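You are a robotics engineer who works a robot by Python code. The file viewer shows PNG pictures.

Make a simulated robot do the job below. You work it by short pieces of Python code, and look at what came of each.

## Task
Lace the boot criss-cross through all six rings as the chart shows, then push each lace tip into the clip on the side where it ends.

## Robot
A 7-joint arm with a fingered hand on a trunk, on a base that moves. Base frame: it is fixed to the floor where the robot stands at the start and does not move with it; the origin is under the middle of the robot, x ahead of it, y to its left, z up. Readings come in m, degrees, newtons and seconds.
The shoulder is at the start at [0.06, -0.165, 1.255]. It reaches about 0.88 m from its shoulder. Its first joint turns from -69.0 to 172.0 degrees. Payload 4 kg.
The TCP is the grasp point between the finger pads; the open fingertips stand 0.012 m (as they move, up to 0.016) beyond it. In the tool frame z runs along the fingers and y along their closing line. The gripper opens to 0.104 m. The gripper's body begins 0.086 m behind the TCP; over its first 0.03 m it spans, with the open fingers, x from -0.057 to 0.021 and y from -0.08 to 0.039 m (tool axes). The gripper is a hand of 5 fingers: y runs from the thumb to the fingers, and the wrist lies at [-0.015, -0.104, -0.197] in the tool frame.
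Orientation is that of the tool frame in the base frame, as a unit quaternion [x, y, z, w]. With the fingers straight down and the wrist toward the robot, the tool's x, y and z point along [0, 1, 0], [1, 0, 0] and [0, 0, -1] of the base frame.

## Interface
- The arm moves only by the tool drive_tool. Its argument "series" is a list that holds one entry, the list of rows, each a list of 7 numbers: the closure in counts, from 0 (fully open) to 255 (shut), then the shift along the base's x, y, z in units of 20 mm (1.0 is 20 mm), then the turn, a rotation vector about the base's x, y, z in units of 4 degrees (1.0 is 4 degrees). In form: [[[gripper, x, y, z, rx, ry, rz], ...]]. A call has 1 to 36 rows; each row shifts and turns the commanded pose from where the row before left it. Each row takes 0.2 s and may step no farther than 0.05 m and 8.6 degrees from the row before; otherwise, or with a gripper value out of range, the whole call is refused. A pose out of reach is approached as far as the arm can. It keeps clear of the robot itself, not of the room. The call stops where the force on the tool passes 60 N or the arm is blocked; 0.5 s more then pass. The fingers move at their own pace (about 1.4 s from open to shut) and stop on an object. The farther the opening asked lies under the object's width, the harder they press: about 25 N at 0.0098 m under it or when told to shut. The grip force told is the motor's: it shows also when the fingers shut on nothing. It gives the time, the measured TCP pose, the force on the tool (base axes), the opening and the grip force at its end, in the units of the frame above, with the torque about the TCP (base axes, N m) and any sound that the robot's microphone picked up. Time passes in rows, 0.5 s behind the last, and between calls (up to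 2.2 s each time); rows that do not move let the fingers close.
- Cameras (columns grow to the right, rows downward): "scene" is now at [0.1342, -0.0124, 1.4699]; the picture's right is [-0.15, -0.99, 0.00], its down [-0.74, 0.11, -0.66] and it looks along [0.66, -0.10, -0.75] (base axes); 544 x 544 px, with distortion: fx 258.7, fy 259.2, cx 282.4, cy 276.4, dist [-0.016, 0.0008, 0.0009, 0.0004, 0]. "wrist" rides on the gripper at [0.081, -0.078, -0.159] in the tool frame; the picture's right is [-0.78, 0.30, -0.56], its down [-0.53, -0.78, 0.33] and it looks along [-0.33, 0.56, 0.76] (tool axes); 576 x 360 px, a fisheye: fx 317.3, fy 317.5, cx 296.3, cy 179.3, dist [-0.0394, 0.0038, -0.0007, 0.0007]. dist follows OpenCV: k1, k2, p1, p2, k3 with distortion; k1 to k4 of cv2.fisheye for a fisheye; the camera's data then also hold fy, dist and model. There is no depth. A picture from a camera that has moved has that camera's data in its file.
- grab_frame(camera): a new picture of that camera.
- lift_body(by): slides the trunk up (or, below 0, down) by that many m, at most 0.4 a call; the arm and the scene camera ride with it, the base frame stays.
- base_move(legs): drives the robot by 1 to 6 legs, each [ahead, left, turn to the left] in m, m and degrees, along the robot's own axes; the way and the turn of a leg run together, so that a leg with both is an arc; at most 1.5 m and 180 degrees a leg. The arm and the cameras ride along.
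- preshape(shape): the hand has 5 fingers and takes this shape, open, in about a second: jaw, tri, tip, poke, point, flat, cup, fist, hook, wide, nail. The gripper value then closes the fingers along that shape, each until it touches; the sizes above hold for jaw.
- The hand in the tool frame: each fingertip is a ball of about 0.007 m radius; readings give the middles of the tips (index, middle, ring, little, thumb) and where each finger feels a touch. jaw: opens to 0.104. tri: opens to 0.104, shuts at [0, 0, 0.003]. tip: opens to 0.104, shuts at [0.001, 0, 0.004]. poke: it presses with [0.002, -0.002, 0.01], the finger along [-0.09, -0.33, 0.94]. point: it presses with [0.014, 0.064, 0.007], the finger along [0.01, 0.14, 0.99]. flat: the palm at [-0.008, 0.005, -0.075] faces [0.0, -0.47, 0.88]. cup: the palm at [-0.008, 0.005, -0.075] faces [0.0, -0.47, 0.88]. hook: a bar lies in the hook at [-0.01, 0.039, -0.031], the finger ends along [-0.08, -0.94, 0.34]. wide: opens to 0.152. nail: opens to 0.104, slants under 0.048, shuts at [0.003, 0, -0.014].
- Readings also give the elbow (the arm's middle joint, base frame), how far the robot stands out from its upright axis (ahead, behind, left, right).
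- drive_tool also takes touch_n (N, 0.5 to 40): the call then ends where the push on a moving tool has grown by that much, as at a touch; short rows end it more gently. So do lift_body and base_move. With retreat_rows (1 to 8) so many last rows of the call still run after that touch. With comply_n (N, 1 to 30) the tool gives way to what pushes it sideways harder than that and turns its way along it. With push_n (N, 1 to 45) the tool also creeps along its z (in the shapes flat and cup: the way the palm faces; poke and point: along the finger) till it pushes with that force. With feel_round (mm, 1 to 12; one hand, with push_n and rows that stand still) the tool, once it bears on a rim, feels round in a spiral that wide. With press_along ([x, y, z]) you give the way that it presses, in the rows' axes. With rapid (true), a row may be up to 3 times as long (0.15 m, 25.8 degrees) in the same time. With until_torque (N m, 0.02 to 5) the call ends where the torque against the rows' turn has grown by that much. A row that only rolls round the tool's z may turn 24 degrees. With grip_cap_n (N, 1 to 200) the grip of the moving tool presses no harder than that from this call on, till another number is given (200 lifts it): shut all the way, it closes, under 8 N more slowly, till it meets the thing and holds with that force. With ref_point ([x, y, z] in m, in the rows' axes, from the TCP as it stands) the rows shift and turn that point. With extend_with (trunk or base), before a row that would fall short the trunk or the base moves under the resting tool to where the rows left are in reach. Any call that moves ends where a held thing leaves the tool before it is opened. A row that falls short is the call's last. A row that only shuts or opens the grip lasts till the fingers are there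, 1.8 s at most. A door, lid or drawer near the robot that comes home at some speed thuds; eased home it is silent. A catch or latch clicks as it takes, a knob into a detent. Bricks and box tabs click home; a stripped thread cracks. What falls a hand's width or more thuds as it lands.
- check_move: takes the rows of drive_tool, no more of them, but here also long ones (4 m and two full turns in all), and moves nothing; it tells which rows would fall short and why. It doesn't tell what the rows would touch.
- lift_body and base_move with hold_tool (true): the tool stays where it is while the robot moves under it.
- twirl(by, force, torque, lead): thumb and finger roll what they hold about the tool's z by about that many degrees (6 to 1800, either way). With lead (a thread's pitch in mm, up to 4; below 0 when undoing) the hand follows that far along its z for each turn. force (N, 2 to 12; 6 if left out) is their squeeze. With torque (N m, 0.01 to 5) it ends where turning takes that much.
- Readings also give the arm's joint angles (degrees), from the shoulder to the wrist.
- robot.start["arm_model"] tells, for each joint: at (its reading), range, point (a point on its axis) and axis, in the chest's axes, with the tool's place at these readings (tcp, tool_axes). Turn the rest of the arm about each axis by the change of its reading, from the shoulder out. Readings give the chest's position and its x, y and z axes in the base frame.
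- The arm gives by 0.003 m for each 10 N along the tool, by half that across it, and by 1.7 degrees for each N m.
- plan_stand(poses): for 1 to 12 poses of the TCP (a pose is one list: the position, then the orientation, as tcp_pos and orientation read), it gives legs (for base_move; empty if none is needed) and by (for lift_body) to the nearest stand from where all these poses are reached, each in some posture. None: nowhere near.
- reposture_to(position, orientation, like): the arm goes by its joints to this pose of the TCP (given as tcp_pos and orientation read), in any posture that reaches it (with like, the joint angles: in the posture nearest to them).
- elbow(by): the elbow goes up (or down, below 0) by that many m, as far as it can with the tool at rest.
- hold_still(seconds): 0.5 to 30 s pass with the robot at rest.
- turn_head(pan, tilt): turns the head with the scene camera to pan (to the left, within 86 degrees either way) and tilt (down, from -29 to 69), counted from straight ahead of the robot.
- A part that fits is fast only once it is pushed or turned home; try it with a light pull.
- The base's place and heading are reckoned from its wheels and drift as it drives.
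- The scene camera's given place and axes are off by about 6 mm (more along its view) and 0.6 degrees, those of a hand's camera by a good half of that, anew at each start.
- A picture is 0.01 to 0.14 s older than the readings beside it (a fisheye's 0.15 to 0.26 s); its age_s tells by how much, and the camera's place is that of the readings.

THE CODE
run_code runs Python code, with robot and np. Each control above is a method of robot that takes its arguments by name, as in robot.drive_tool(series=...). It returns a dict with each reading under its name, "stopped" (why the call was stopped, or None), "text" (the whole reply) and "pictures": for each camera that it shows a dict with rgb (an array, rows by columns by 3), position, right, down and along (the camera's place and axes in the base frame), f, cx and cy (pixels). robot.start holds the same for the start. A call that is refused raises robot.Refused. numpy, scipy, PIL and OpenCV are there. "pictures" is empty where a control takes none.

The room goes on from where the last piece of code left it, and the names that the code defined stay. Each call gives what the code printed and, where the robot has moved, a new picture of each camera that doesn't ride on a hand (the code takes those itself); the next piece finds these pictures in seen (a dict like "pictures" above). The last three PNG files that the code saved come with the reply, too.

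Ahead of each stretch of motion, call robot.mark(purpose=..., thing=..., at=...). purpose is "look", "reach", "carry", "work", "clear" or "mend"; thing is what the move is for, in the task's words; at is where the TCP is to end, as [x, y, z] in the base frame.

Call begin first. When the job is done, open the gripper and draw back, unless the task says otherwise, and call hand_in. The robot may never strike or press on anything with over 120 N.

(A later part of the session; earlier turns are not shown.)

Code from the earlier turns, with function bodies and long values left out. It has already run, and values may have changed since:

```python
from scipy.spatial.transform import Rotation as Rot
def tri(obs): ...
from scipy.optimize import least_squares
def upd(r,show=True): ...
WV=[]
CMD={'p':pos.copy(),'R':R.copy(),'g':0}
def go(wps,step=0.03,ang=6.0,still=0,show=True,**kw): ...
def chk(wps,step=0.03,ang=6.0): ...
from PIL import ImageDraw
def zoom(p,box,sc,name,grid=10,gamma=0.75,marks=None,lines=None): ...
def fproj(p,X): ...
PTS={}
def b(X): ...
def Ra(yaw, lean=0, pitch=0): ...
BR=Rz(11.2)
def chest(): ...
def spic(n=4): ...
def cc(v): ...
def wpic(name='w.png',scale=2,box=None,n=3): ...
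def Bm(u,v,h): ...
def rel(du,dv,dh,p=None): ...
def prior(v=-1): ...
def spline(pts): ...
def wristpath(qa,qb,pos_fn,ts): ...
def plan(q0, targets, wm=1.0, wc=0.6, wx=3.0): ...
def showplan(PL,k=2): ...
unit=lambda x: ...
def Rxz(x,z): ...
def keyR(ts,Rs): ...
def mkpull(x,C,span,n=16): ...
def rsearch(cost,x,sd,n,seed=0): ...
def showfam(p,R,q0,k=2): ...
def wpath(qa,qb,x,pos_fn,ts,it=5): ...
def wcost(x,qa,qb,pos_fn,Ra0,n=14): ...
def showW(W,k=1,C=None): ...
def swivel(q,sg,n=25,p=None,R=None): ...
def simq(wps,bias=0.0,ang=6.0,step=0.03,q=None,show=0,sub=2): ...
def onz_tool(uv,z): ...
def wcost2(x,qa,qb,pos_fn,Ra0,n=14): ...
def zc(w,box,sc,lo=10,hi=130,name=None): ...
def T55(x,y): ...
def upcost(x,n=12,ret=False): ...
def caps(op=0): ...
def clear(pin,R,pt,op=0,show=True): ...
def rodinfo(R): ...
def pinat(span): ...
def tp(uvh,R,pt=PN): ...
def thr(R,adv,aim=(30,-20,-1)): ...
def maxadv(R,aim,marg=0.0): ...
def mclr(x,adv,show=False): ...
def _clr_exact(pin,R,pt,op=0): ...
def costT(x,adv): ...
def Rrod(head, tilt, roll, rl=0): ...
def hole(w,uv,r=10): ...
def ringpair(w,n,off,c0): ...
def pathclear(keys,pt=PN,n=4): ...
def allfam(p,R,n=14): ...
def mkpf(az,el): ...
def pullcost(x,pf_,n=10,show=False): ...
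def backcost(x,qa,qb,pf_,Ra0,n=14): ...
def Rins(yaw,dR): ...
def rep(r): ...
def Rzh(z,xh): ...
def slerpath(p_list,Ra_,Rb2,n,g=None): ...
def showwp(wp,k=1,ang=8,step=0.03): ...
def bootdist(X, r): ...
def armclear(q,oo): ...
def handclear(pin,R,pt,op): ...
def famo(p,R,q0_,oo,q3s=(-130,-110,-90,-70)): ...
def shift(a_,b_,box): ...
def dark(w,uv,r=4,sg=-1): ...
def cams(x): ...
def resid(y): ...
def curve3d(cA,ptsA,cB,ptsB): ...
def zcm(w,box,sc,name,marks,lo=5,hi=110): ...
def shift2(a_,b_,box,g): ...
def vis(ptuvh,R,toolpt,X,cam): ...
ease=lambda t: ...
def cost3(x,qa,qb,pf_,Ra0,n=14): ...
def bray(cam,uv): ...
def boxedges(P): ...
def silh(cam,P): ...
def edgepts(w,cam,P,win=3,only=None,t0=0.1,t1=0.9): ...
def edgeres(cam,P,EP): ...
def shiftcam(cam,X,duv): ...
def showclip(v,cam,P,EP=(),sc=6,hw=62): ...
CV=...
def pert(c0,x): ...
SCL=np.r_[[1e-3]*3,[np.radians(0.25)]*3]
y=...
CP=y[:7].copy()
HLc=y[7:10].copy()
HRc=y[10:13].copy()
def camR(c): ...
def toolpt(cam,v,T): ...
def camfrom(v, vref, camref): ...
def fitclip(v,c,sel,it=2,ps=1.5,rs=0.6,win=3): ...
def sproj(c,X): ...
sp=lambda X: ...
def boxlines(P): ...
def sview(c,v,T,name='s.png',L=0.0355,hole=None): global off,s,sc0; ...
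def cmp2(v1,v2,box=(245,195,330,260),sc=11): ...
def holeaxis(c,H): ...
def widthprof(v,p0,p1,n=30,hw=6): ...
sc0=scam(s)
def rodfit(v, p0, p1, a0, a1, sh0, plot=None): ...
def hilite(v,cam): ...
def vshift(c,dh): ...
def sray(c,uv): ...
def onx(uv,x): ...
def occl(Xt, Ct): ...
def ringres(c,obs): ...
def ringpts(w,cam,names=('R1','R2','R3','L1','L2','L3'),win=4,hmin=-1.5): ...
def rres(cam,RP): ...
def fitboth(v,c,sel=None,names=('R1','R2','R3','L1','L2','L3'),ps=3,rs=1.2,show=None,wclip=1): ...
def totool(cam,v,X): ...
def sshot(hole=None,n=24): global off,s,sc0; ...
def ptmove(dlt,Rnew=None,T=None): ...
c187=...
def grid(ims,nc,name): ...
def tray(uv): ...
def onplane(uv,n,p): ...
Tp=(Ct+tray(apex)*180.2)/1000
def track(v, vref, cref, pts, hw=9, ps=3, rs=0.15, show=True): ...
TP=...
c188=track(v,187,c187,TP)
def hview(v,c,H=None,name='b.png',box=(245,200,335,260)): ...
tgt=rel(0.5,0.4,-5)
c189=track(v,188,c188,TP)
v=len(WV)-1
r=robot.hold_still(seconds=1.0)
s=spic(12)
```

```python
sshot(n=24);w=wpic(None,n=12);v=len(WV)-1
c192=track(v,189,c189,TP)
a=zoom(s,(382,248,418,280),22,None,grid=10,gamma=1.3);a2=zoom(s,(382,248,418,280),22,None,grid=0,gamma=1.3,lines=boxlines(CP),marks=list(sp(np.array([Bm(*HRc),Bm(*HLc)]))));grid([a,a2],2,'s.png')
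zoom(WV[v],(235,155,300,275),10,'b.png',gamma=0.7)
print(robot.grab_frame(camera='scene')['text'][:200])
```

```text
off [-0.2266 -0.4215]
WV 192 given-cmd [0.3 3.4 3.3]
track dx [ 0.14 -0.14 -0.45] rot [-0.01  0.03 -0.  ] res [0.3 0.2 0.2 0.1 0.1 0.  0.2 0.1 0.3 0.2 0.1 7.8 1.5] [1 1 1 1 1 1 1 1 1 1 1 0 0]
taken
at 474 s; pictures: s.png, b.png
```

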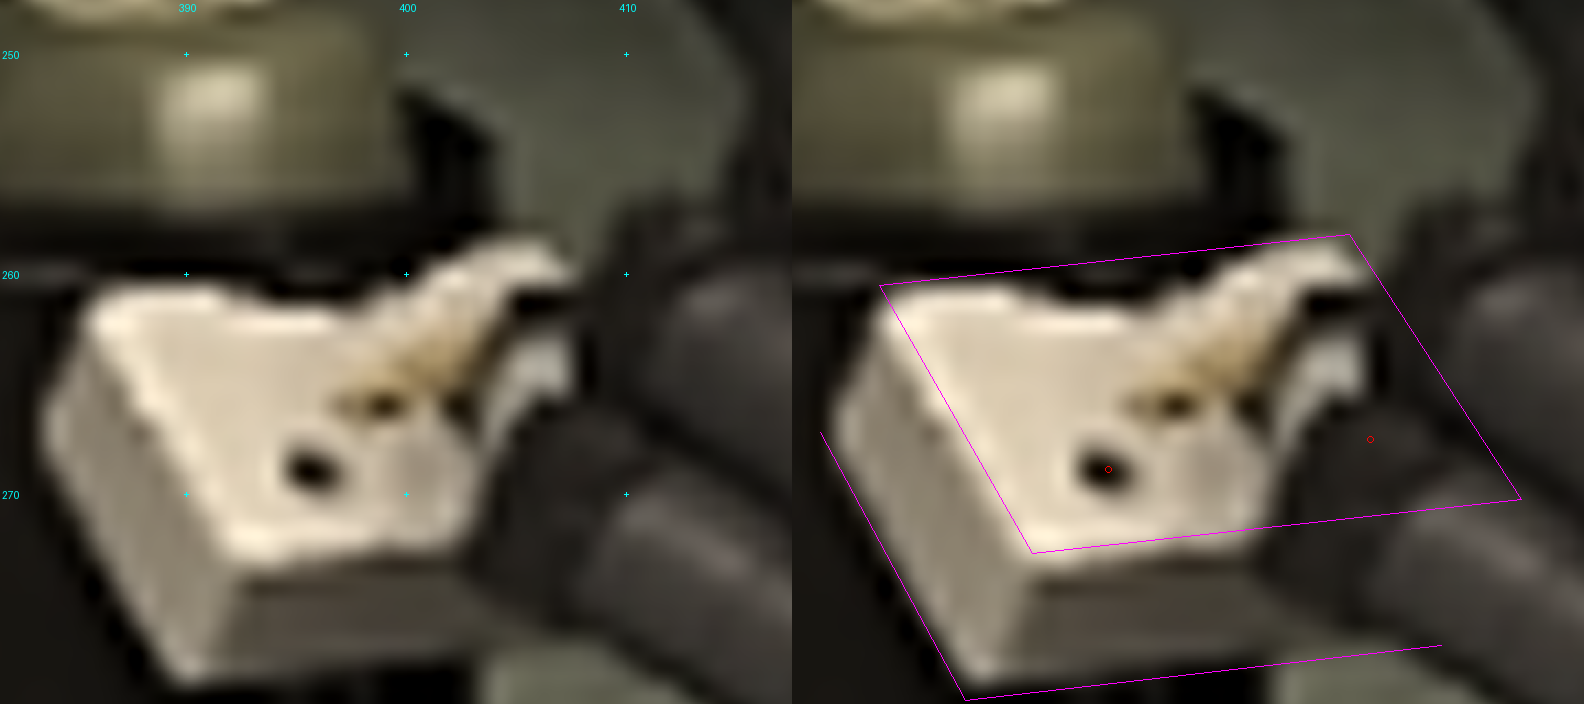

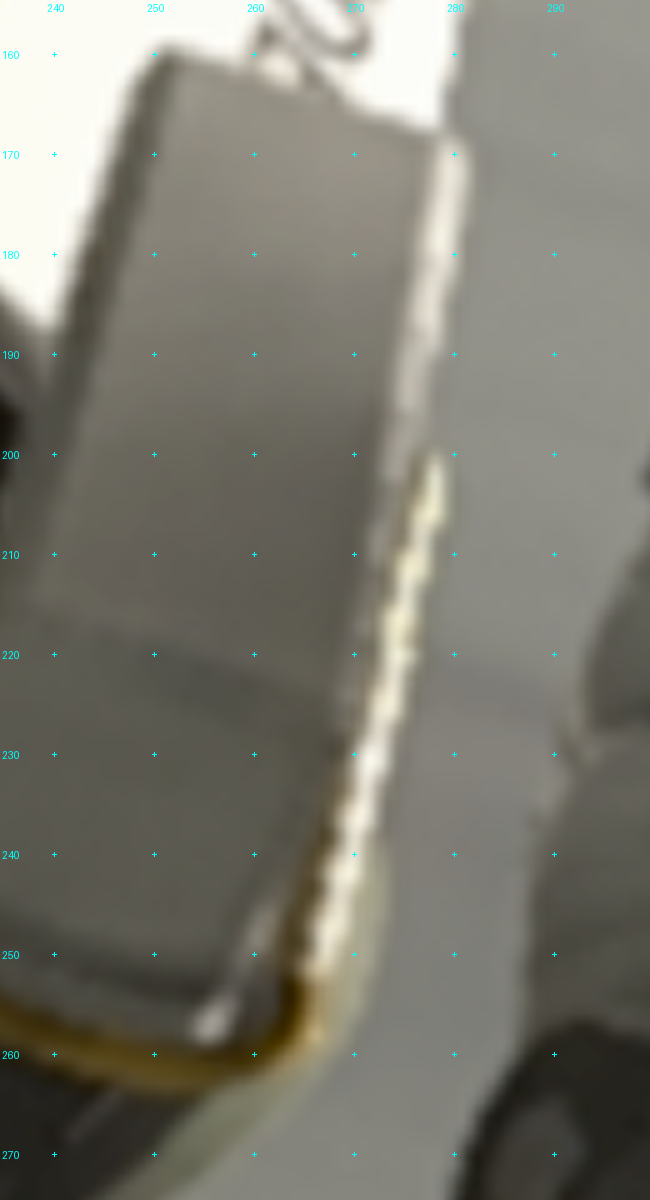

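```python
for v_,c_ in [(188,c188),(189,c189),(192,c192)]: print(v_,np.round(hilite(v_,c_),1))
for i in range(5,48): print(i,np.round(np.array(WV[i]['tips'])[[0,1,4]]*1000).astype(int).tolist(),np.round(b(WV[i]['tcp'])).astype(int),np.round(-WV[i]['R'][2],2))
print([ (j.get('range')) for j in robot.start['arm_model']['joints']] if 'joints' in robot.start['arm_model'] else robot.start['arm_model'])
```

```text
188 [3.3 1.2 1.6 0.9 3.7 0.5 0.9 0.8 0.5 1.  0.9 0.6 1.1 0.9 0.7 0.8 0.6 0.4]
189 [0.9 0.7 4.  2.8 2.7 3.6 4.  0.6 1.1 0.7 0.6 0.8 0.9 0.5 0.7 1.  0.7 0.6]
192 [2.8 2.8 2.5 2.6 2.7 2.9 3.  3.2 3.  1.  0.6 0.5 0.7 1.2 0.8 0.7 0.9 0.6]
5 [[1, 18, 5], [-9, -4, -49], [1, -17, 2]] [-160 -136 -101] [ 0.87 -0.    0.5 ]
6 [[0, 17, 4], [-10, -4, -47], [0, -19, 3]] [-155 -145 -157] [ 0.86 -0.    0.5 ]
7 [[0, 15, 4], [-10, -4, -47], [0, -15, 3]] [-136 -149 -169] [ 0.86 -0.    0.5 ]
8 [[2, 3, 4], [-9, -4, -52], [1, -6, 1]] [-136 -147 -168] [ 0.86 -0.    0.5 ]
9 [[2, 2, 4], [-9, -3, -56], [0, -5, 2]] [-135 -150 -138] [0.86 0.   0.5 ]
10 [[0, 18, 3], [-10, -4, -47], [-1, -19, 4]] [-135 -146 -144] [0.86 0.   0.5 ]
11 [[0, 18, 3], [-10, -4, -47], [-1, -19, 4]] [-127 -152 -170] [0.86 0.   0.5 ]
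12 [[3, 6, 4], [-9, -5, -57], [0, -6, 4]] [-127 -151 -168] [0.86 0.   0.5 ]
13 [[0, 16, 4], [-7, -3, -47], [0, -17, 2]] [-130 -149 -166] [0.86 0.   0.5 ]
14 [[1, 8, 4], [-8, -4, -56], [0, -7, 4]] [-132 -147 -170] [0.86 0.   0.5 ]
15 [[1, 8, 4], [-8, -4, -56], [0, -7, 4]] [-131 -148 -131] [0.86 0.   0.5 ]
16 [[1, 6, 4], [-8, -3, -57], [0, -6, 3]] [-27 -22  30] [-0.42 -0.    0.91]
17 [[2, 5, 4], [-8, -3, -57], [0, -6, 2]] [-28 -10  15] [-0.04 -0.    1.  ]
18 [[2, 3, 2], [-8, -2, -58], [0, -3, 2]] [-30  -4   8] [-0.04 -0.    1.  ]
19 [[2, 3, 2], [-8, -2, -58], [0, -3, 2]] [-30  -4   8] [-0.04 -0.    1.  ]
20 [[1, 2, 4], [-8, -3, -51], [0, -5, 2]] [-28 -11   5] [-0.04 -0.    1.  ]
21 [[1, 2, 4], [-8, -4, -51], [0, -6, 3]] [-28  -6   7] [-0.42  0.01  0.91]
22 [[1, 2, 4], [-8, -4, -51], [-1, -4, 3]] [-28  -6   7] [-0.42  0.01  0.91]
23 [[2, 4, 4], [-8, -4, -51], [2, -6, 4]] [-29 -12  14] [0.26 0.   0.96]
24 [[2, 4, 4], [-8, -4, -51], [0, -6, 4]] [-14  -4   7] [ 0.31 -0.    0.95]
25 [[1, 13, 4], [-7, -3, -47], [0, -14, 3]] [-14  -4   8] [ 0.31 -0.    0.95]
26 [[3, 14, -14], [-9, -4, -47], [2, -16, -16]] [-14  -3  42] [-0.  0.  1.]
27 [[3, 14, -14], [-9, -4, -47], [2, -16, -16]] [-16  -3  -7] [-0.  0.  1.]
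28 [[3, 14, -14], [-9, -4, -47], [2, -16, -16]] [-15  -2 -18] [-0.  0.  1.]
29 [[4, 5, -13], [-9, -4, -53], [2, -11, -16]] [-15  -5 -15] [-0.  0.  1.]
30 [[4, 5, -13], [-9, -4, -53], [2, -10, -15]] [-14  -4   1] [-0.  0.  1.]
31 [[6, 5, -12], [-9, -4, -53], [2, -10, -15]] [-29 -16   5] [0.37 0.   0.93]
32 [[6, 5, -12], [-9, -4, -53], [2, -10, -15]] [-30  -5   0] [0.24 0.   0.97]
33 [[6, 5, -12], [-9, -4, -53], [2, -10, -15]] [-27   9  -8] [-0.04 -0.    1.  ]
34 [[3, 15, -13], [-9, -4, -47], [3, -14, -14]] [-30  28  -8] [ 0.02 -0.    1.  ]
35 [[3, 15, -13], [-9, -4, -47], [3, -14, -14]] [-32  29 -14] [ 0. -0.  1.]
36 [[5, 4, -14], [-8, -5, -52], [3, -10, -15]] [-32  29 -15] [ 0. -0.  1.]
37 [[5, 4, -14], [-8, -4, -52], [3, -10, -15]] [-33  90  -4] [ 0. -0.  1.]
38 [[5, 4, -14], [-8, -4, -52], [3, -10, -15]] [-26 107  95] [-0.67  0.    0.74]
39 [[5, 4, -14], [-8, -4, -52], [2, -9, -14]] [ -46  322 -212] [-0.  0.  1.]
40 [[3, 16, -13], [-8, -3, -48], [2, -16, -15]] [ -50  322 -163] [-0.  0.  1.]
41 [[3, 16, -13], [-8, -3, -48], [2, -16, -15]] [-150  156 -165] [ 0.98 -0.    0.17]
42 [[3, 16, -13], [-8, -3, -48], [2, -16, -15]] [-121  151 -172] [ 0.98 -0.    0.17]
43 [[4, 4, -13], [-7, -4, -51], [3, -11, -16]] [-121  152 -171] [ 0.98 -0.    0.18]
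44 [[4, 4, -13], [-7, -4, -51], [2, -11, -16]] [-119  152 -110] [0.98 0.   0.18]
45 [[4, 4, -13], [-7, -4, -51], [2, -11, -16]] [-45  19  51] [0.25 0.17 0.95]
46 [[4, 4, -13], [-7, -4, -51], [2, -11, -16]] [-34  17   6] [0.3  0.14 0.94]
47 [[4, 3, -13], [-7, -4, -51], [2, -11, -16]] [-36   5   1] [0.23 0.14 0.96]
{'at': [121.66, -10.99, -90.38, 125.32, 86.06, -93.57, 136.19], 'range': [[-66.0, 170.0], [-23.0, 147.0], [-147.0, 147.0], [2.0, 144.0], [-164.0, 164.0], [-115.0, 115.0], [-172.0, 172.0]], 'point': [[0.0577, -0.0948, 0.0], [0.0577, -0.1648, 0.0], [0.1428, -0.1453, 0.0528], [0.3383, -0.0803, 0.1736], [0.2874, 0.0049, 0.1414], [0.1543, 0.1552, 0.0575], [0.1875, 0.1552, 0.0137]], 'axis': [[0.0, -1.0, 0.0002], [0.5264, -0.0002, -0.8502], [0.8346, 0.1907, 0.5167], [-0.5275, 0.0066, 0.8495], [-0.612, 0.6906, -0.3854], [0.5517, 0.7219, 0.4177], [0.6037, 0.0, -0.7972]], 'slides': [False, False, False, False, False, False, False], 'tcp': [0.2592, 0.1702, -0.1395], 'tool_axes': [[-0.0002, 1.0, -0.0002], [1.0, 0.0002, 0.0023], [0.0023, -0.0002, -1.0]]}
at 474 s; pictures: none, as the robot has not moved
```

```python
cw=vshift(c192,-0.72)
def son(uv,h):
    C,d=sray(sc0,uv);C=b(C);d=d@BR;return C+d*(h-C[2])/d[2]
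for uv in [(396.8,265.9),(399,265.2),(401.5,264),(403.5,263)]: print(uv,np.round(son(uv,43.7),1))
for uv in [(278,200),(272.5,221),(265,252),(263,259)]:
    C,D=bray(cw,uv);print(uv,[np.round(C+D[0]*L,1).tolist() for L in (185,192,199)])
print('collar base on clip',[np.round(son(uv,42),1).tolist() for uv in [(387,260.6),(391,260.8),(394,261.6),(397,261.6),(400,260.5),(402.5,259)]])
ims=[]
for i in (134,135,136,89):
    c=pert(CV[i],y[13+6*list(CV).index(i):19+6*list(CV).index(i)]*SCL) if i in CV else WV[i]['c']
    uv=fproj(c,Bm(92,-8,45))[0]
    ls=[fproj(c,np.array([Bm(u_,v_,42) for v_ in np.linspace(-40,30,8)])) for u_ in (70,80,90,100)]+[fproj(c,np.array([Bm(u_,v_,42) for u_ in np.linspace(60,110,6)])) for v_ in (-30,-20,-10,0,10,20)]
    ims.append(zoom(WV[i],(uv[0]-100,uv[1]-100,uv[0]+100,uv[1]+50),4,None,grid=0,gamma=0.5,lines=ls))
grid(ims,2,'a.png')
```

```text
(396.8, 265.9) [77.3  8.9 43.7]
(399, 265.2) [78.6  3.3 43.7]
(401.5, 264) [81.3 -3.7 43.7]
(403.5, 263) [83.5 -9.4 43.7]
(278, 200) [[64.6, 0.2, 43.5], [69.7, 4.9, 44.4], [74.8, 9.6, 45.4]]
(272.5, 221) [[72.8, -9.5, 44.1], [78.2, -5.1, 45.1], [83.6, -0.8, 46.0]]
(265, 252) [[83.6, -24.7, 45.1], [89.4, -20.9, 46.1], [95.2, -17.2, 47.1]]
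(263, 259) [[85.8, -28.3, 45.1], [91.8, -24.7, 46.1], [97.7, -21.0, 47.1]]
collar base on clip [[97.4, 22.3, 42.0], [95.5, 13.8, 42.0], [92.2, 8.2, 42.0], [91.2, 1.6, 42.0], [93.5, -6.4, 42.0], [97.2, -14.0, 42.0]]
at 474 s; pictures: a.png
```

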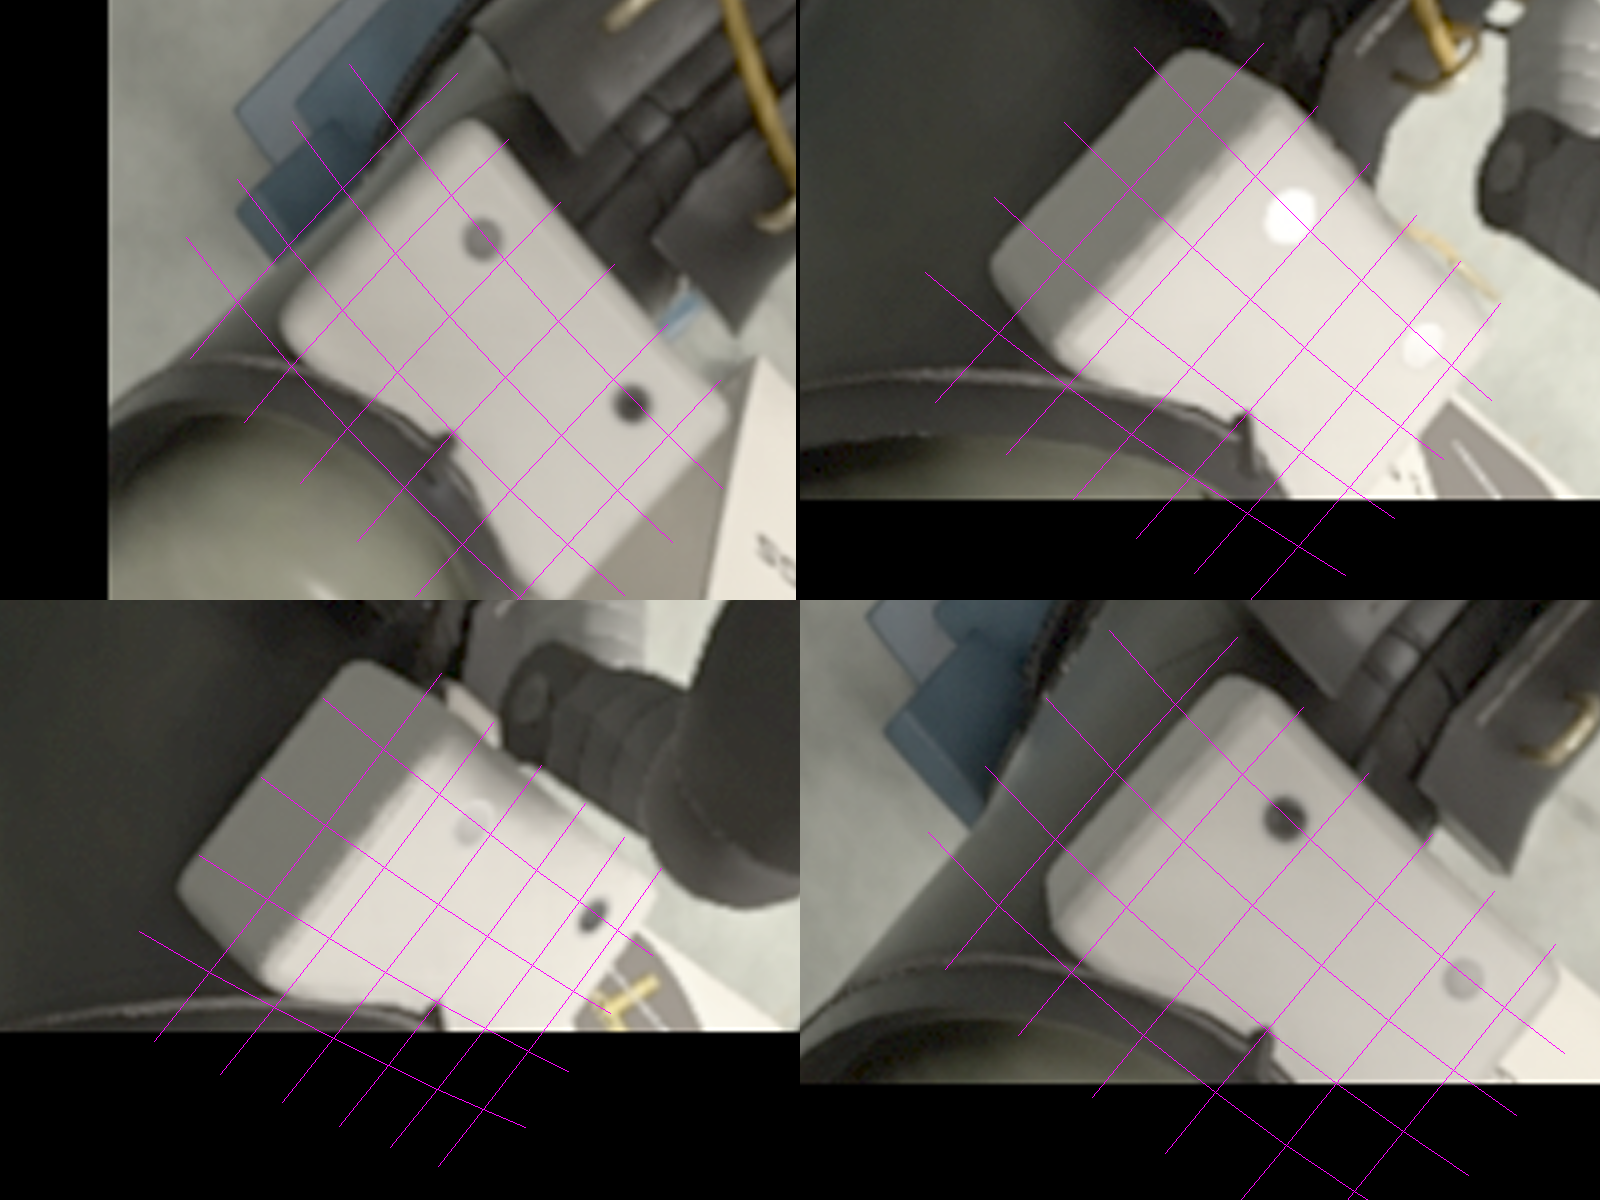

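```python
CVF={i:pert(CV[i],y[13+6*k:19+6*k]*SCL) for k,i in enumerate(CV)}
grid([zoom(WV[134],(0,150,170,330),4.5 if False else 4,None,grid=10,gamma=0.5),zoom(WV[136],(130,270,330,360),4,None,grid=10,gamma=0.5),zoom(WV[187],(150,200,290,310),5,None,grid=10,gamma=0.5),zoom(s,(360,235,420,285),13,None,grid=10,gamma=0.6)],2,'a.png')
for uv in [(261.5,243),(258,225),(252,272),(235,279),(185,294),(165,288)]:
    C,D=bray(c187,uv);print(uv,[np.round(C+D[0]*L).tolist() for L in (200,220,240,260)])
```

```text
(261.5, 243) [[93.0, -10.0, 53.0], [109.0, 1.0, 55.0], [125.0, 13.0, 58.0], [142.0, 24.0, 60.0]]
(258, 225) [[87.0, -1.0, 47.0], [103.0, 11.0, 49.0], [119.0, 23.0, 51.0], [135.0, 35.0, 53.0]]
(252, 272) [[103.0, -26.0, 52.0], [120.0, -17.0, 55.0], [138.0, -7.0, 57.0], [155.0, 2.0, 60.0]]
(235, 279) [[107.0, -33.0, 43.0], [125.0, -23.0, 45.0], [143.0, -14.0, 46.0], [161.0, -5.0, 48.0]]
(185, 294) [[115.0, -50.0, 16.0], [134.0, -42.0, 15.0], [152.0, -35.0, 14.0], [171.0, -28.0, 12.0]]
(165, 288) [[114.0, -50.0, 3.0], [133.0, -43.0, 1.0], [151.0, -36.0, -2.0], [170.0, -29.0, -4.0]]
at 474 s; pictures: a.png
```

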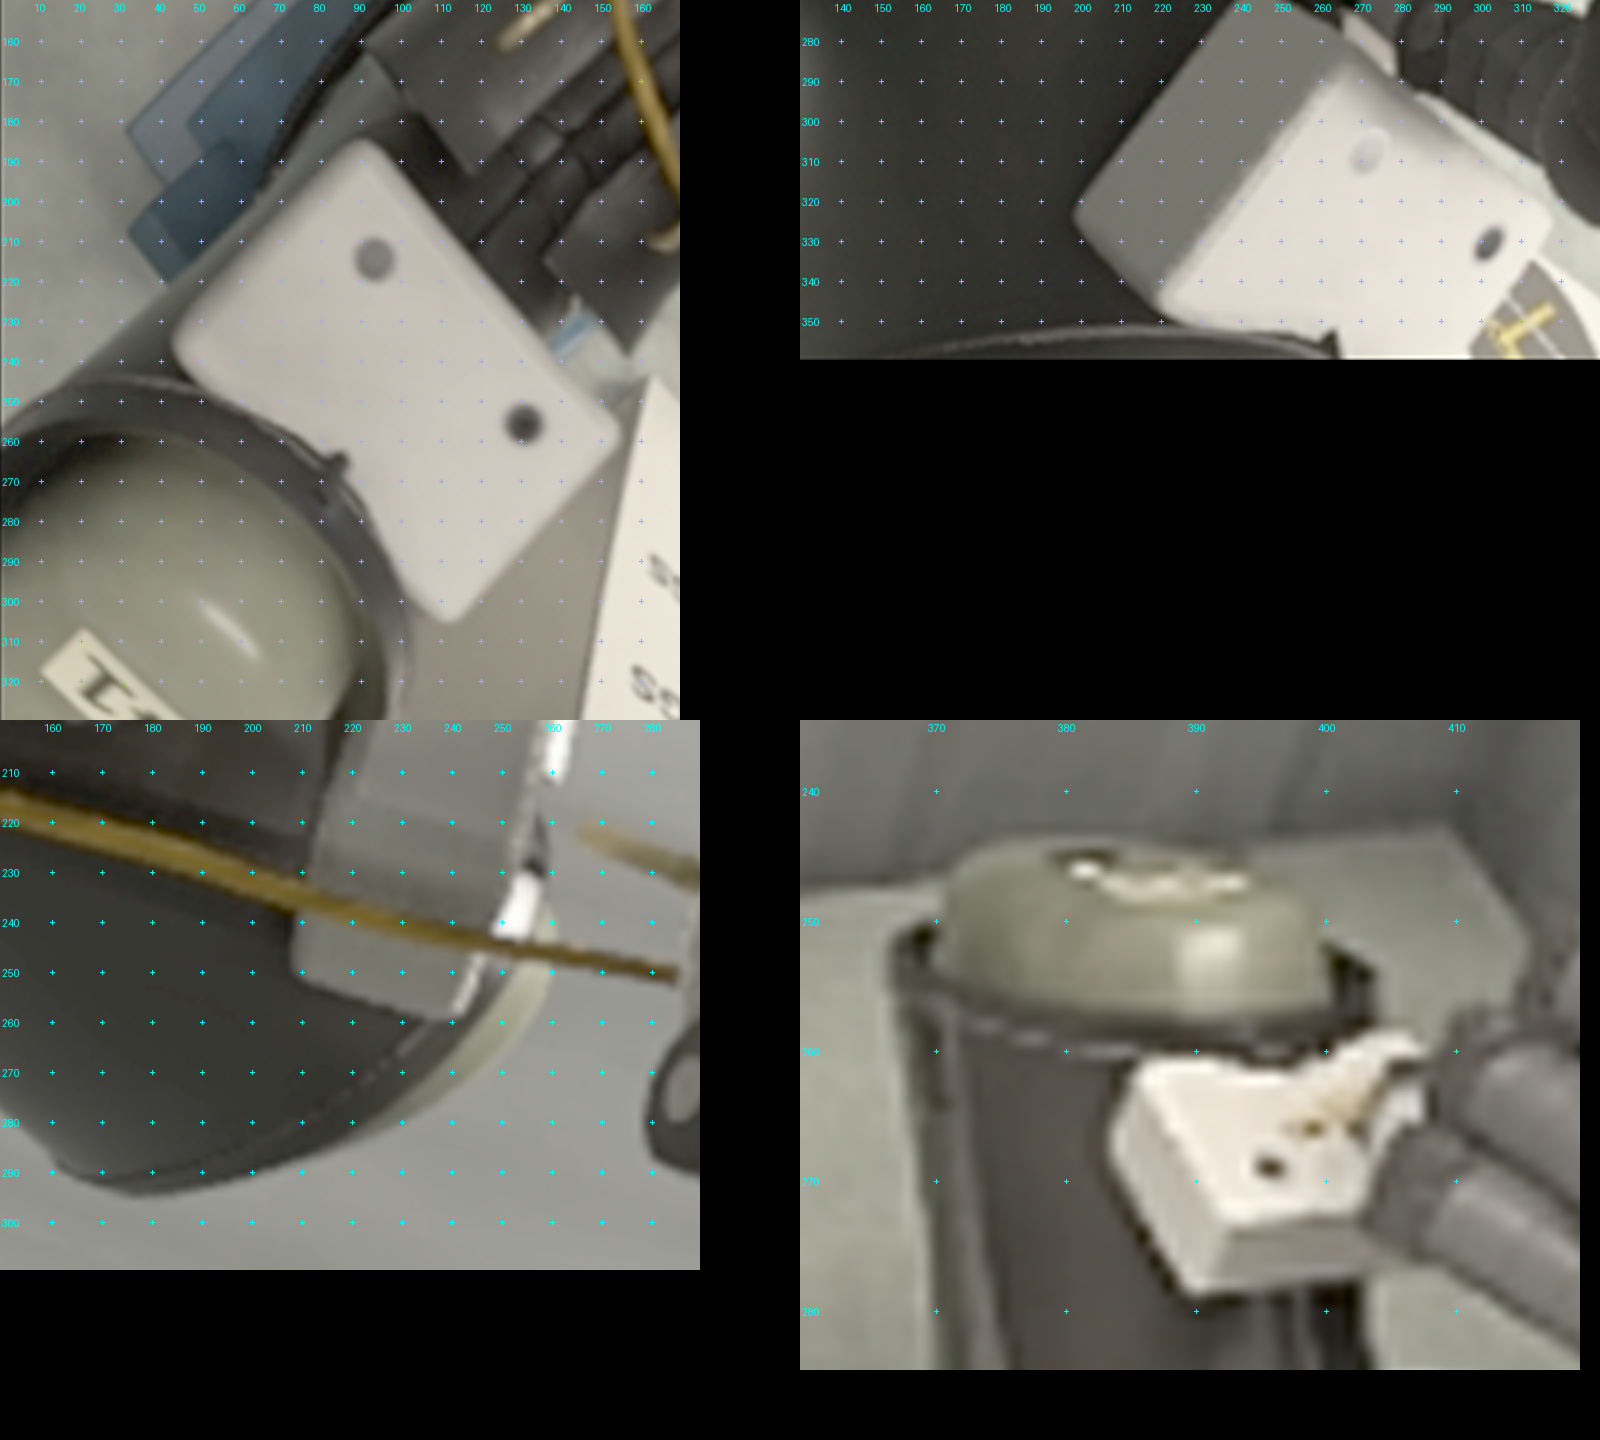

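```python
ims=[]
for i in range(5,16):
    w=WV[i];c=w.get('c') or w;uv=fproj(c,PTS['hR'])[0]
    ax=fproj(c,np.array([PTS['hR'],PTS['hR']+np.array([0,0,0.023])]))
    im=zoom(w,(uv[0]-30,uv[1]-30,uv[0]+60,uv[1]+40),5,None,grid=0,gamma=0.7,lines=[ax]);ImageDraw.Draw(im).text((5,5),str(i));ims.append(im)
grid(ims,4,'a.png')
print(np.round(b(robot.start['pictures']['scene']['position'])))
```

```text
[-576.  155.  483.]
at 474 s; pictures: a.png
```

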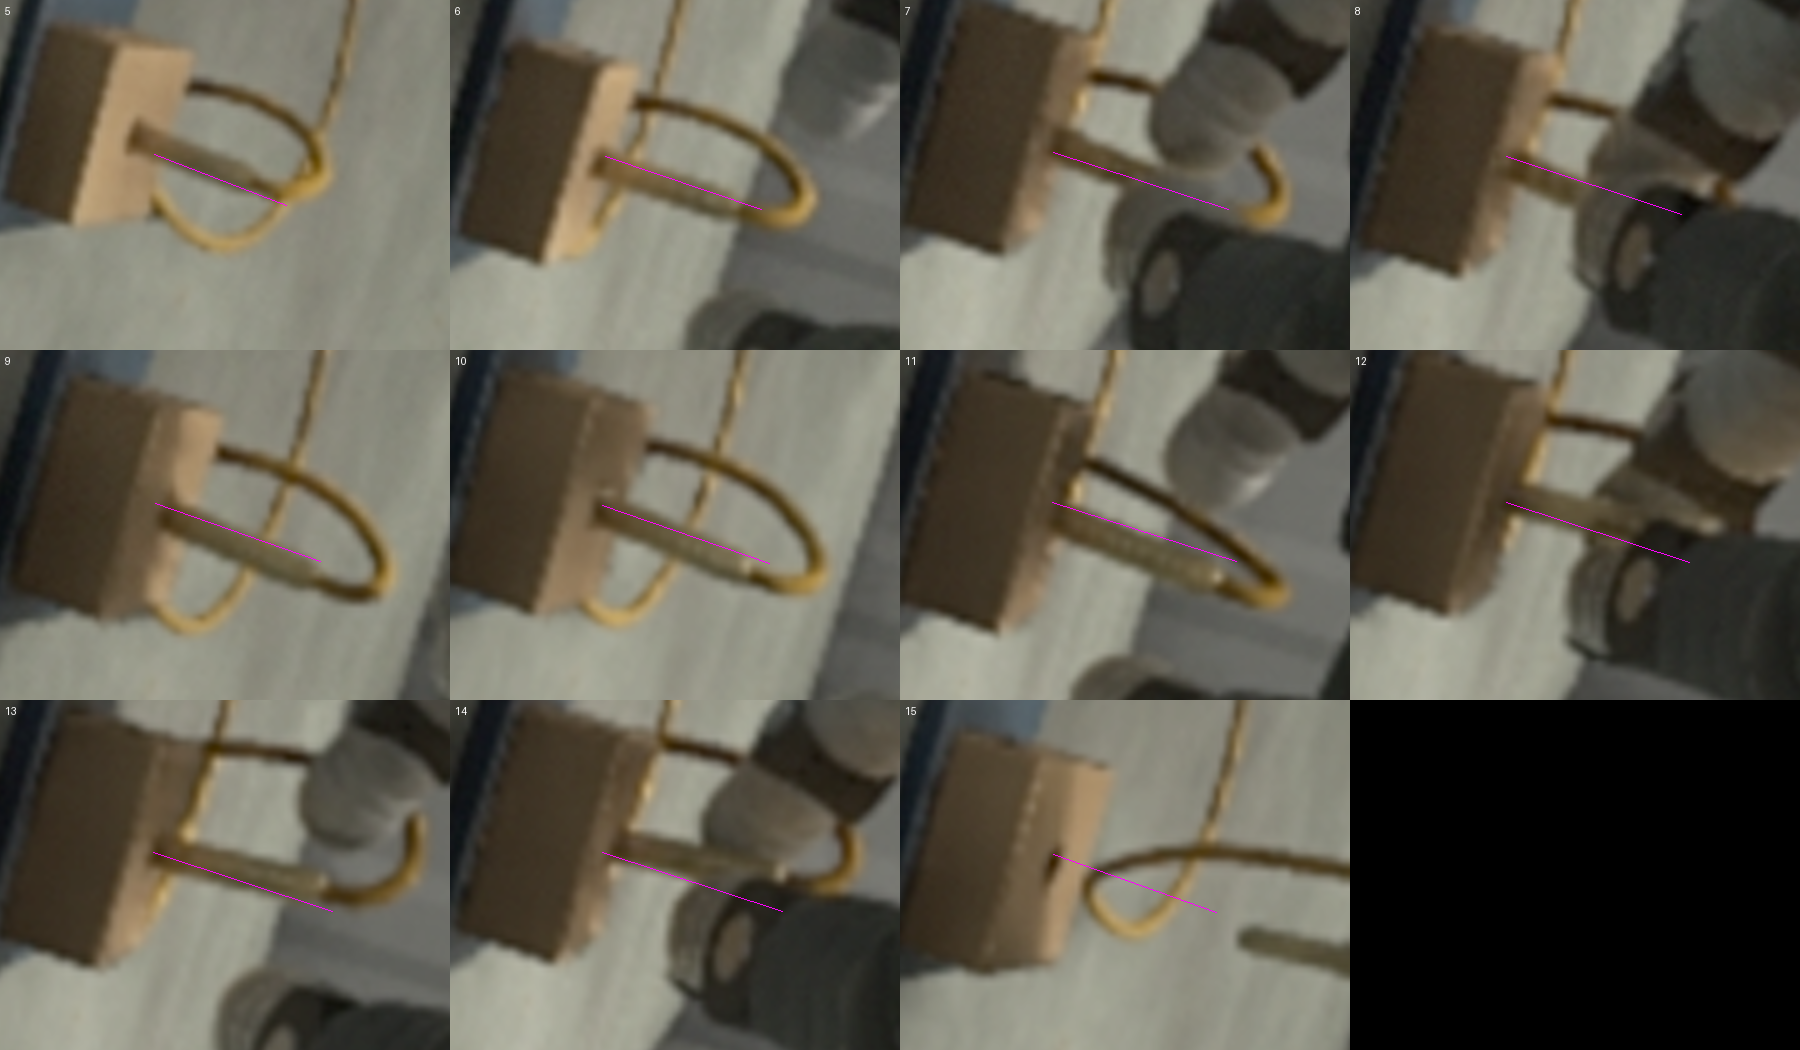

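```python
ca,sa=np.cos(np.radians(33.6)),np.sin(np.radians(33.6))
def domesdf(X,D):
    u0,h0,a_,b2,r_=D[:5];X=np.atleast_2d(X);t=(X[:,0]-u0)*sa+(X[:,2]-h0)*ca;f=(X[:,0]-u0)*ca-(X[:,2]-h0)*sa
    k0=np.hypot(f/(a_-r_),X[:,1]/(b2-r_));k1=np.hypot(f/(a_-r_)**2,X[:,1]/(b2-r_)**2)+1e-9;d1=k0*(k0-1)/k1;d2=t+r_
    return np.minimum(np.maximum(d1,d2),0)+np.hypot(np.maximum(d1,0),np.maximum(d2,0))-r_
rays=[]
for uv in [(30,256.5),(45,259),(60,266),(75,280),(86,298),(88,316)]: C,D=bray(CVF[134],uv);rays.append((C,D[0]))
for uv in [(260,236),(261.5,246),(258,258),(250,269),(240,277),(232,280.5)]: C,D=bray(c187,uv);rays.append((C,D[0]))
for uv in [(370.3,250),(373,245),(380,243.2),(392,244.2),(398,247.5),(400.3,254)]: C,d=sray(sc0,uv);rays.append((b(C),d@BR))
def raymin(C,d,D):
    t0=(np.array([125,0,35])-C)@d;X=C+np.linspace(t0-60,t0+60,240)[:,None]*d;X=X[(X[:,0]-125)*sa+(X[:,2]-35)*ca>-8];return domesdf(X,D).min() if len(X) else 5
Dm=least_squares(lambda D:np.r_[[raymin(C,d,D) for C,d in rays],(D[4]-8)/4,(D[2]-D[3]-3)/6],[132,40,33,30,8],loss='soft_l1').x
print(Dm,np.round([raymin(C,d,Dm) for C,d in rays],1))
for v_ in (0,-10,-15,-20,-25,-30):
    row=[]
    for u_ in range(96,128,3):
        hs=np.arange(70,25,-0.5);sd=domesdf(np.c_[np.full(len(hs),u_),np.full(len(hs),v_),hs],Dm);row.append(hs[(sd<0).argmax()] if (sd<0).any() else 0)
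    print(v_,row)
for uv in [(85.5,264),(262.5,353)]: pass
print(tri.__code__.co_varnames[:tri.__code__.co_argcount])
C1,D1=bray(CVF[134],(85.5,264));C2,D2=bray(c187,(258.5,229));k=np.linalg.lstsq(np.c_[D1[0],-D2[0]],C2-C1,rcond=None)[0];print('notch',C1+D1[0]*k[0],C2+D2[0]*k[1])
```

```text
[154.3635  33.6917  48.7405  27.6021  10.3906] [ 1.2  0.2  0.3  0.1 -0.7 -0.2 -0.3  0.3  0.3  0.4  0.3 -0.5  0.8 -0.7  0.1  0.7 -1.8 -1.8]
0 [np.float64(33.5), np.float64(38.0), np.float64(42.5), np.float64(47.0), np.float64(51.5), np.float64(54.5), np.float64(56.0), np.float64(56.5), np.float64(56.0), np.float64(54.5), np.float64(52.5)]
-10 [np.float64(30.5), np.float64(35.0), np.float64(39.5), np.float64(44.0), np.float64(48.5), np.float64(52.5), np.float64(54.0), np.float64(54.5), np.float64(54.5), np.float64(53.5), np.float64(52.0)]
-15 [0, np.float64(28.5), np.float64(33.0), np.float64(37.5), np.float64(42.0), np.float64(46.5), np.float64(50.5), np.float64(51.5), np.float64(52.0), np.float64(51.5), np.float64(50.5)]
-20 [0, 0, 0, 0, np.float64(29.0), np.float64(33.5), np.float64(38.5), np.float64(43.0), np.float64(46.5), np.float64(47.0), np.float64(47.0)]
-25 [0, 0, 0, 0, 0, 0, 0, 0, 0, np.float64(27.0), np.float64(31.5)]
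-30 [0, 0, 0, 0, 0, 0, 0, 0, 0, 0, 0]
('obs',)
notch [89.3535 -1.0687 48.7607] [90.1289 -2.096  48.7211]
at 474 s; pictures: none, as the robot has not moved
```

```python
o,Rb_=chest();print('shoulder',b(o+Rb_@np.array([0.0577,-0.1648,0])))
Rp=Ra(-25,0,0)
wp=[(rel(0,0,25),None,None),(Bm(85,-15,80),Rp,226)]
showwp(wp,ang=8)
print(WV[173]['R'].T@BR, BR.T@WV[173]['R'])
```

```text
shoulder [-347.371   151.7968  226.2444]
0 [ 100   99 -113  105   -6   47    9] tcp [ 79 -13  81] cam [ -73 -128   41] wr [ -69 -170  140] elb [-381 -187  211] g [ 0.94 -0.14  0.3 ]
1 [  99  101 -112  109   -5   40   14] tcp [ 80 -13  81] cam [ -86 -109   45] wr [ -81 -157  141] elb [-393 -185  210] g [ 0.91 -0.21  0.35]
2 [  98  103 -111  113   -5   32   19] tcp [ 80 -13  81] cam [-97 -89  50] wr [ -91 -143  143] elb [-402 -184  209] g [ 0.88 -0.28  0.39]
3 [  97  104 -110  116   -4   24   25] tcp [ 80 -13  81] cam [-106  -68   58] wr [-100 -128  146] elb [-409 -183  211] g [ 0.83 -0.33  0.44]
4 [  94  105 -107  120   -5   16   32] tcp [ 81 -13  81] cam [-111  -46   67] wr [-107 -113  151] elb [-413 -182  215] g [ 0.78 -0.38  0.5 ]
5 [  88  105 -102  123   -5    8   39] tcp [ 81 -14  81] cam [-114  -25   78] wr [-112  -97  157] elb [-414 -182  223] g [ 0.72 -0.42  0.55]
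6 [ 78 104 -92 126  -5   0  46] tcp [ 81 -14  81] cam [-113   -5   90] wr [-115  -82  165] elb [-410 -183  237] g [ 0.66 -0.44  0.61]
7 [ 66 104 -81 129   1  -8  49] tcp [ 82 -14  81] cam [-110   15  103] wr [-115  -66  173] elb [-402 -183  254] g [ 0.59 -0.46  0.67]
8 [ 58 104 -72 131  11 -16  48] tcp [ 82 -14  81] cam [-104   33  117] wr [-113  -51  183] elb [-394 -184  263] g [ 0.52 -0.46  0.72]
9 [ 54 102 -66 132  20 -24  46] tcp [ 82 -14  80] cam [-95  50 132] wr [-109  -37  193] elb [-385 -185  264] g [ 0.45 -0.45  0.77]
10 [ 53 100 -62 133  28 -33  46] tcp [ 83 -14  80] cam [-83  64 147] wr [-103  -25  204] elb [-375 -186  259] g [ 0.38 -0.42  0.82]
11 [ 54  98 -59 133  35 -41  46] tcp [ 83 -14  80] cam [-69  77 163] wr [-96 -13 215] elb [-362 -188  250] g [ 0.31 -0.39  0.87]
12 [ 55  94 -56 132  40 -50  48] tcp [ 83 -14  80] cam [-53  86 178] wr [-86  -3 226] elb [-347 -189  240] g [ 0.24 -0.35  0.91]
13 [ 56  91 -54 131  45 -59  50] tcp [ 84 -15  80] cam [-34  93 192] wr [-74   4 238] elb [-330 -188  229] g [ 0.18 -0.29  0.94]
14 [ 58  87 -53 129  49 -67  53] tcp [ 84 -15  80] cam [-15  97 206] wr [-61  10 249] elb [-312 -187  218] g [ 0.13 -0.23  0.97]
15 [ 60  84 -51 127  52 -75  56] tcp [ 84 -15  80] cam [  6  99 218] wr [-47  14 259] elb [-294 -184  209] g [ 0.08 -0.16  0.98]
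16 [ 61  80 -51 124  55 -82  59] tcp [ 85 -15  80] cam [ 27  97 230] wr [-32  16 269] elb [-276 -180  202] g [ 0.03 -0.08  1.  ]
17 [ 63  77 -50 121  58 -88  63] tcp [ 85 -15  80] cam [ 49  92 239] wr [-16  16 277] elb [-260 -176  196] g [-0.  0.  1.]
err 0.0 maxdq [12.  4. 12.  4.  9.  9.  7.]
[[-0.0432 -0.9981  0.0449]
 [-0.9987  0.0419 -0.0306]
 [ 0.0286 -0.0461 -0.9985]] [[-0.0432 -0.9987  0.0286]
 [-0.9981  0.0419 -0.0461]
 [ 0.0449 -0.0306 -0.9985]]
at 474 s; pictures: none, as the robot has not moved
```

```python
print('DEL now',np.round((cw['position']-cc(192)['position'])@BR*1000,1))
Rp=Ra(-22,0,0);R_a=CMD['R'].copy()
pts=[CMD['p'].copy(),rel(0,0,20),Bm(79,-15,86),Bm(81,-17,78),Bm(82,-17,60)]
f=spline(pts);rv=Rot.from_matrix(Rp@R_a.T).as_rotvec();n=22
wp=[]
for t in np.linspace(0,1,n+1)[1:]:
    a=np.clip((t-0.08)/0.86,0,1);a=0.5*(a+a*a*(3-2*a))
    wp.append((f(t),Rot.from_rotvec(rv*a).as_matrix()@R_a,255-29*np.clip((t-0.2)/0.4,0,1)))
showwp(wp,k=2,ang=8.5);chk(wp,ang=8.5)
def lowest(p,R,op=13):
    P=[(b(p+R@c/1000),r_,n_) for n_,c,r_ in caps(op)]
    def dist(X,r_):
        d=np.maximum(np.array([61,-25,20])-X,X-np.array([98,25,46]));bx=np.linalg.norm(np.maximum(d,0))+min(d.max(),0)
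        return min(bx,domesdf(X,Dm)[0],np.linalg.norm(X-np.array([91,0,44]))-5)-r_
    return min((round(dist(X,r_),1),n_) for X,r_,n_ in P)
print([lowest(p,R)[0] for p,R,g in wp])
```

```text
DEL now [1.9 4.5 4.9]
1 [  99   99 -116  104   -3   46    4] tcp [ 80 -13  60] cam [ -74 -126   21] wr [ -70 -168  120] elb [-377 -187  211] g [ 0.94 -0.15  0.31]
3 [  99  101 -115  109   -2   37   11] tcp [ 80 -12  65] cam [ -90 -102   31] wr [ -84 -152  126] elb [-392 -185  210] g [ 0.9  -0.23  0.36]
5 [  96  104 -111  116   -2   25   22] tcp [ 80 -13  70] cam [-106  -69   48] wr [-100 -129  137] elb [-407 -183  211] g [ 0.83 -0.33  0.45]
7 [  87  105 -101  123   -4   10   38] tcp [ 79 -13  77] cam [-115  -28   74] wr [-112  -99  155] elb [-414 -182  224] g [ 0.72 -0.41  0.56]
9 [ 67 105 -82 127  -2  -3  49] tcp [ 79 -14  82] cam [-115    3  100] wr [-116  -76  173] elb [-407 -182  254] g [ 0.62 -0.44  0.65]
11 [ 54 105 -68 130   7 -11  49] tcp [ 79 -14  85] cam [-110   23  118] wr [-115  -60  186] elb [-399 -182  273] g [ 0.54 -0.45  0.71]
13 [ 46 105 -59 132  19 -19  48] tcp [ 79 -15  86] cam [-101   41  136] wr [-112  -45  198] elb [-390 -182  282] g [ 0.47 -0.44  0.77]
15 [ 43 103 -52 132  29 -28  46] tcp [ 79 -16  85] cam [-89  57 152] wr [-106  -32  209] elb [-380 -183  280] g [ 0.39 -0.42  0.82]
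17 [ 42  99 -46 132  40 -42  46] tcp [ 80 -16  81] cam [-65  76 173] wr [-92 -15 224] elb [-360 -187  262] g [ 0.28 -0.36  0.89]
19 [ 44  91 -41 130  48 -60  49] tcp [ 81 -17  75] cam [-29  89 195] wr [-69   0 240] elb [-328 -188  229] g [ 0.15 -0.25  0.96]
21 [ 47  83 -39 126  53 -74  54] tcp [ 82 -18  69] cam [  6  92 211] wr [-45   7 252] elb [-298 -184  201] g [ 0.06 -0.13  0.99]
23 [ 49  79 -38 122  56 -84  58] tcp [ 82 -17  64] cam [ 34  89 221] wr [-25   8 259] elb [-275 -179  185] g [ 0.01 -0.03  1.  ]
25 [ 49  78 -39 121  56 -85  59] tcp [ 82 -17  60] cam [ 41  88 219] wr [-20   8 257] elb [-271 -177  181] g [-0.  0.  1.]
err 0.0 maxdq [12.  4. 12.  3.  7.  9.  9.]
26 every row is in reach
fingertips at the last pose, as now bent (base frame): [[0.816, -0.048, 1.062], [0.809, -0.058, 1.107], [0.804, -0.074, 1.113], [0.801, -0.085, 1.118], [0.806, -0.047, 1.063]]
[np.float64(5.8), np.float64(7.7), np.float64(9.5), np.float64(11.5), np.float64(14.0), np.float64(16.5), np.float64(19.5), np.float64(23.0), np.float64(27.2), np.float64(31.5), np.float64(34.9), np.float64(36.8), np.float64(36.7), np.float64(35.3), np.float64(33.6), np.float64(31.1), np.float64(27.3), np.float64(24.0), np.float64(21.3), np.float64(19.0), np.float64(17.1), np.float64(15.4)]
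at 474 s; pictures: scene
```

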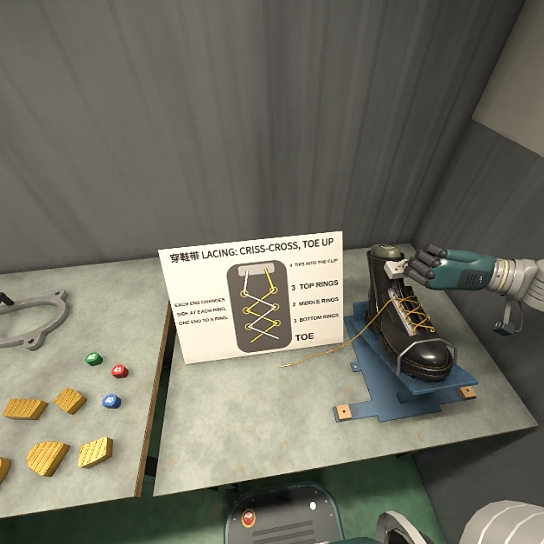

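```python
robot.mark(purpose='mend',thing='right lace tip lying on the clip',at=wp[-1][0].tolist())
r=go(wp,ang=8.5,still=2,grip_cap_n=3);rep(r)
w=wpic('w.png',n=10);v=len(WV)-1
c=cc(v);c['position']=c['position']+prior(v)
uv=fproj(c,Bm(80,0,42))[0]
zoom(WV[v],(uv[0]-90,uv[1]-80,uv[0]+90,uv[1]+80),6,'a.png',gamma=0.7,lines=[fproj(c,np.array([Bm(*(A+(B_-A)*t)) for t in np.linspace(0,1,5)])) for A,B_,_ in silh(c,CP).values()],marks=list(fproj(c,np.array([Bm(*HRc),Bm(*HLc)]))))
s=spic(12);zoom(s,(370,225,440,300),12,'s.png')
```

```text
t 479.2 stop None p [0.8129, -0.0521, 1.0481] F [-0.8, -0.4, 0.4] w 0.012 g 0.1 q [46.2, 77.0, -34.4, 122.1, 56.2, -86.7, 58.3] elb [0.4954, -0.275, 1.1625]
  err mm [0.  1.6 1.5] deg [-0.5  -0.12  0.66]
    mean force: [-0.06, 0.26, -0.16]
    moment: [0.04, 0.01, -0.01]
    width: 0.012
    grasp_force: 0.1
    fingertips: [[0.0035, 0.0128, -0.014], [-0.0083, -0.0042, -0.0477], [-0.0249, -0.0063, -0.0555], [-0.037, -0.0084, -0.0621], [0.0029, -0.0143, -0.0162]]
WV 193 given-cmd [-1.9  3.1  1. ]
at 479 s; pictures: scene, w.png, a.png, s.png
```

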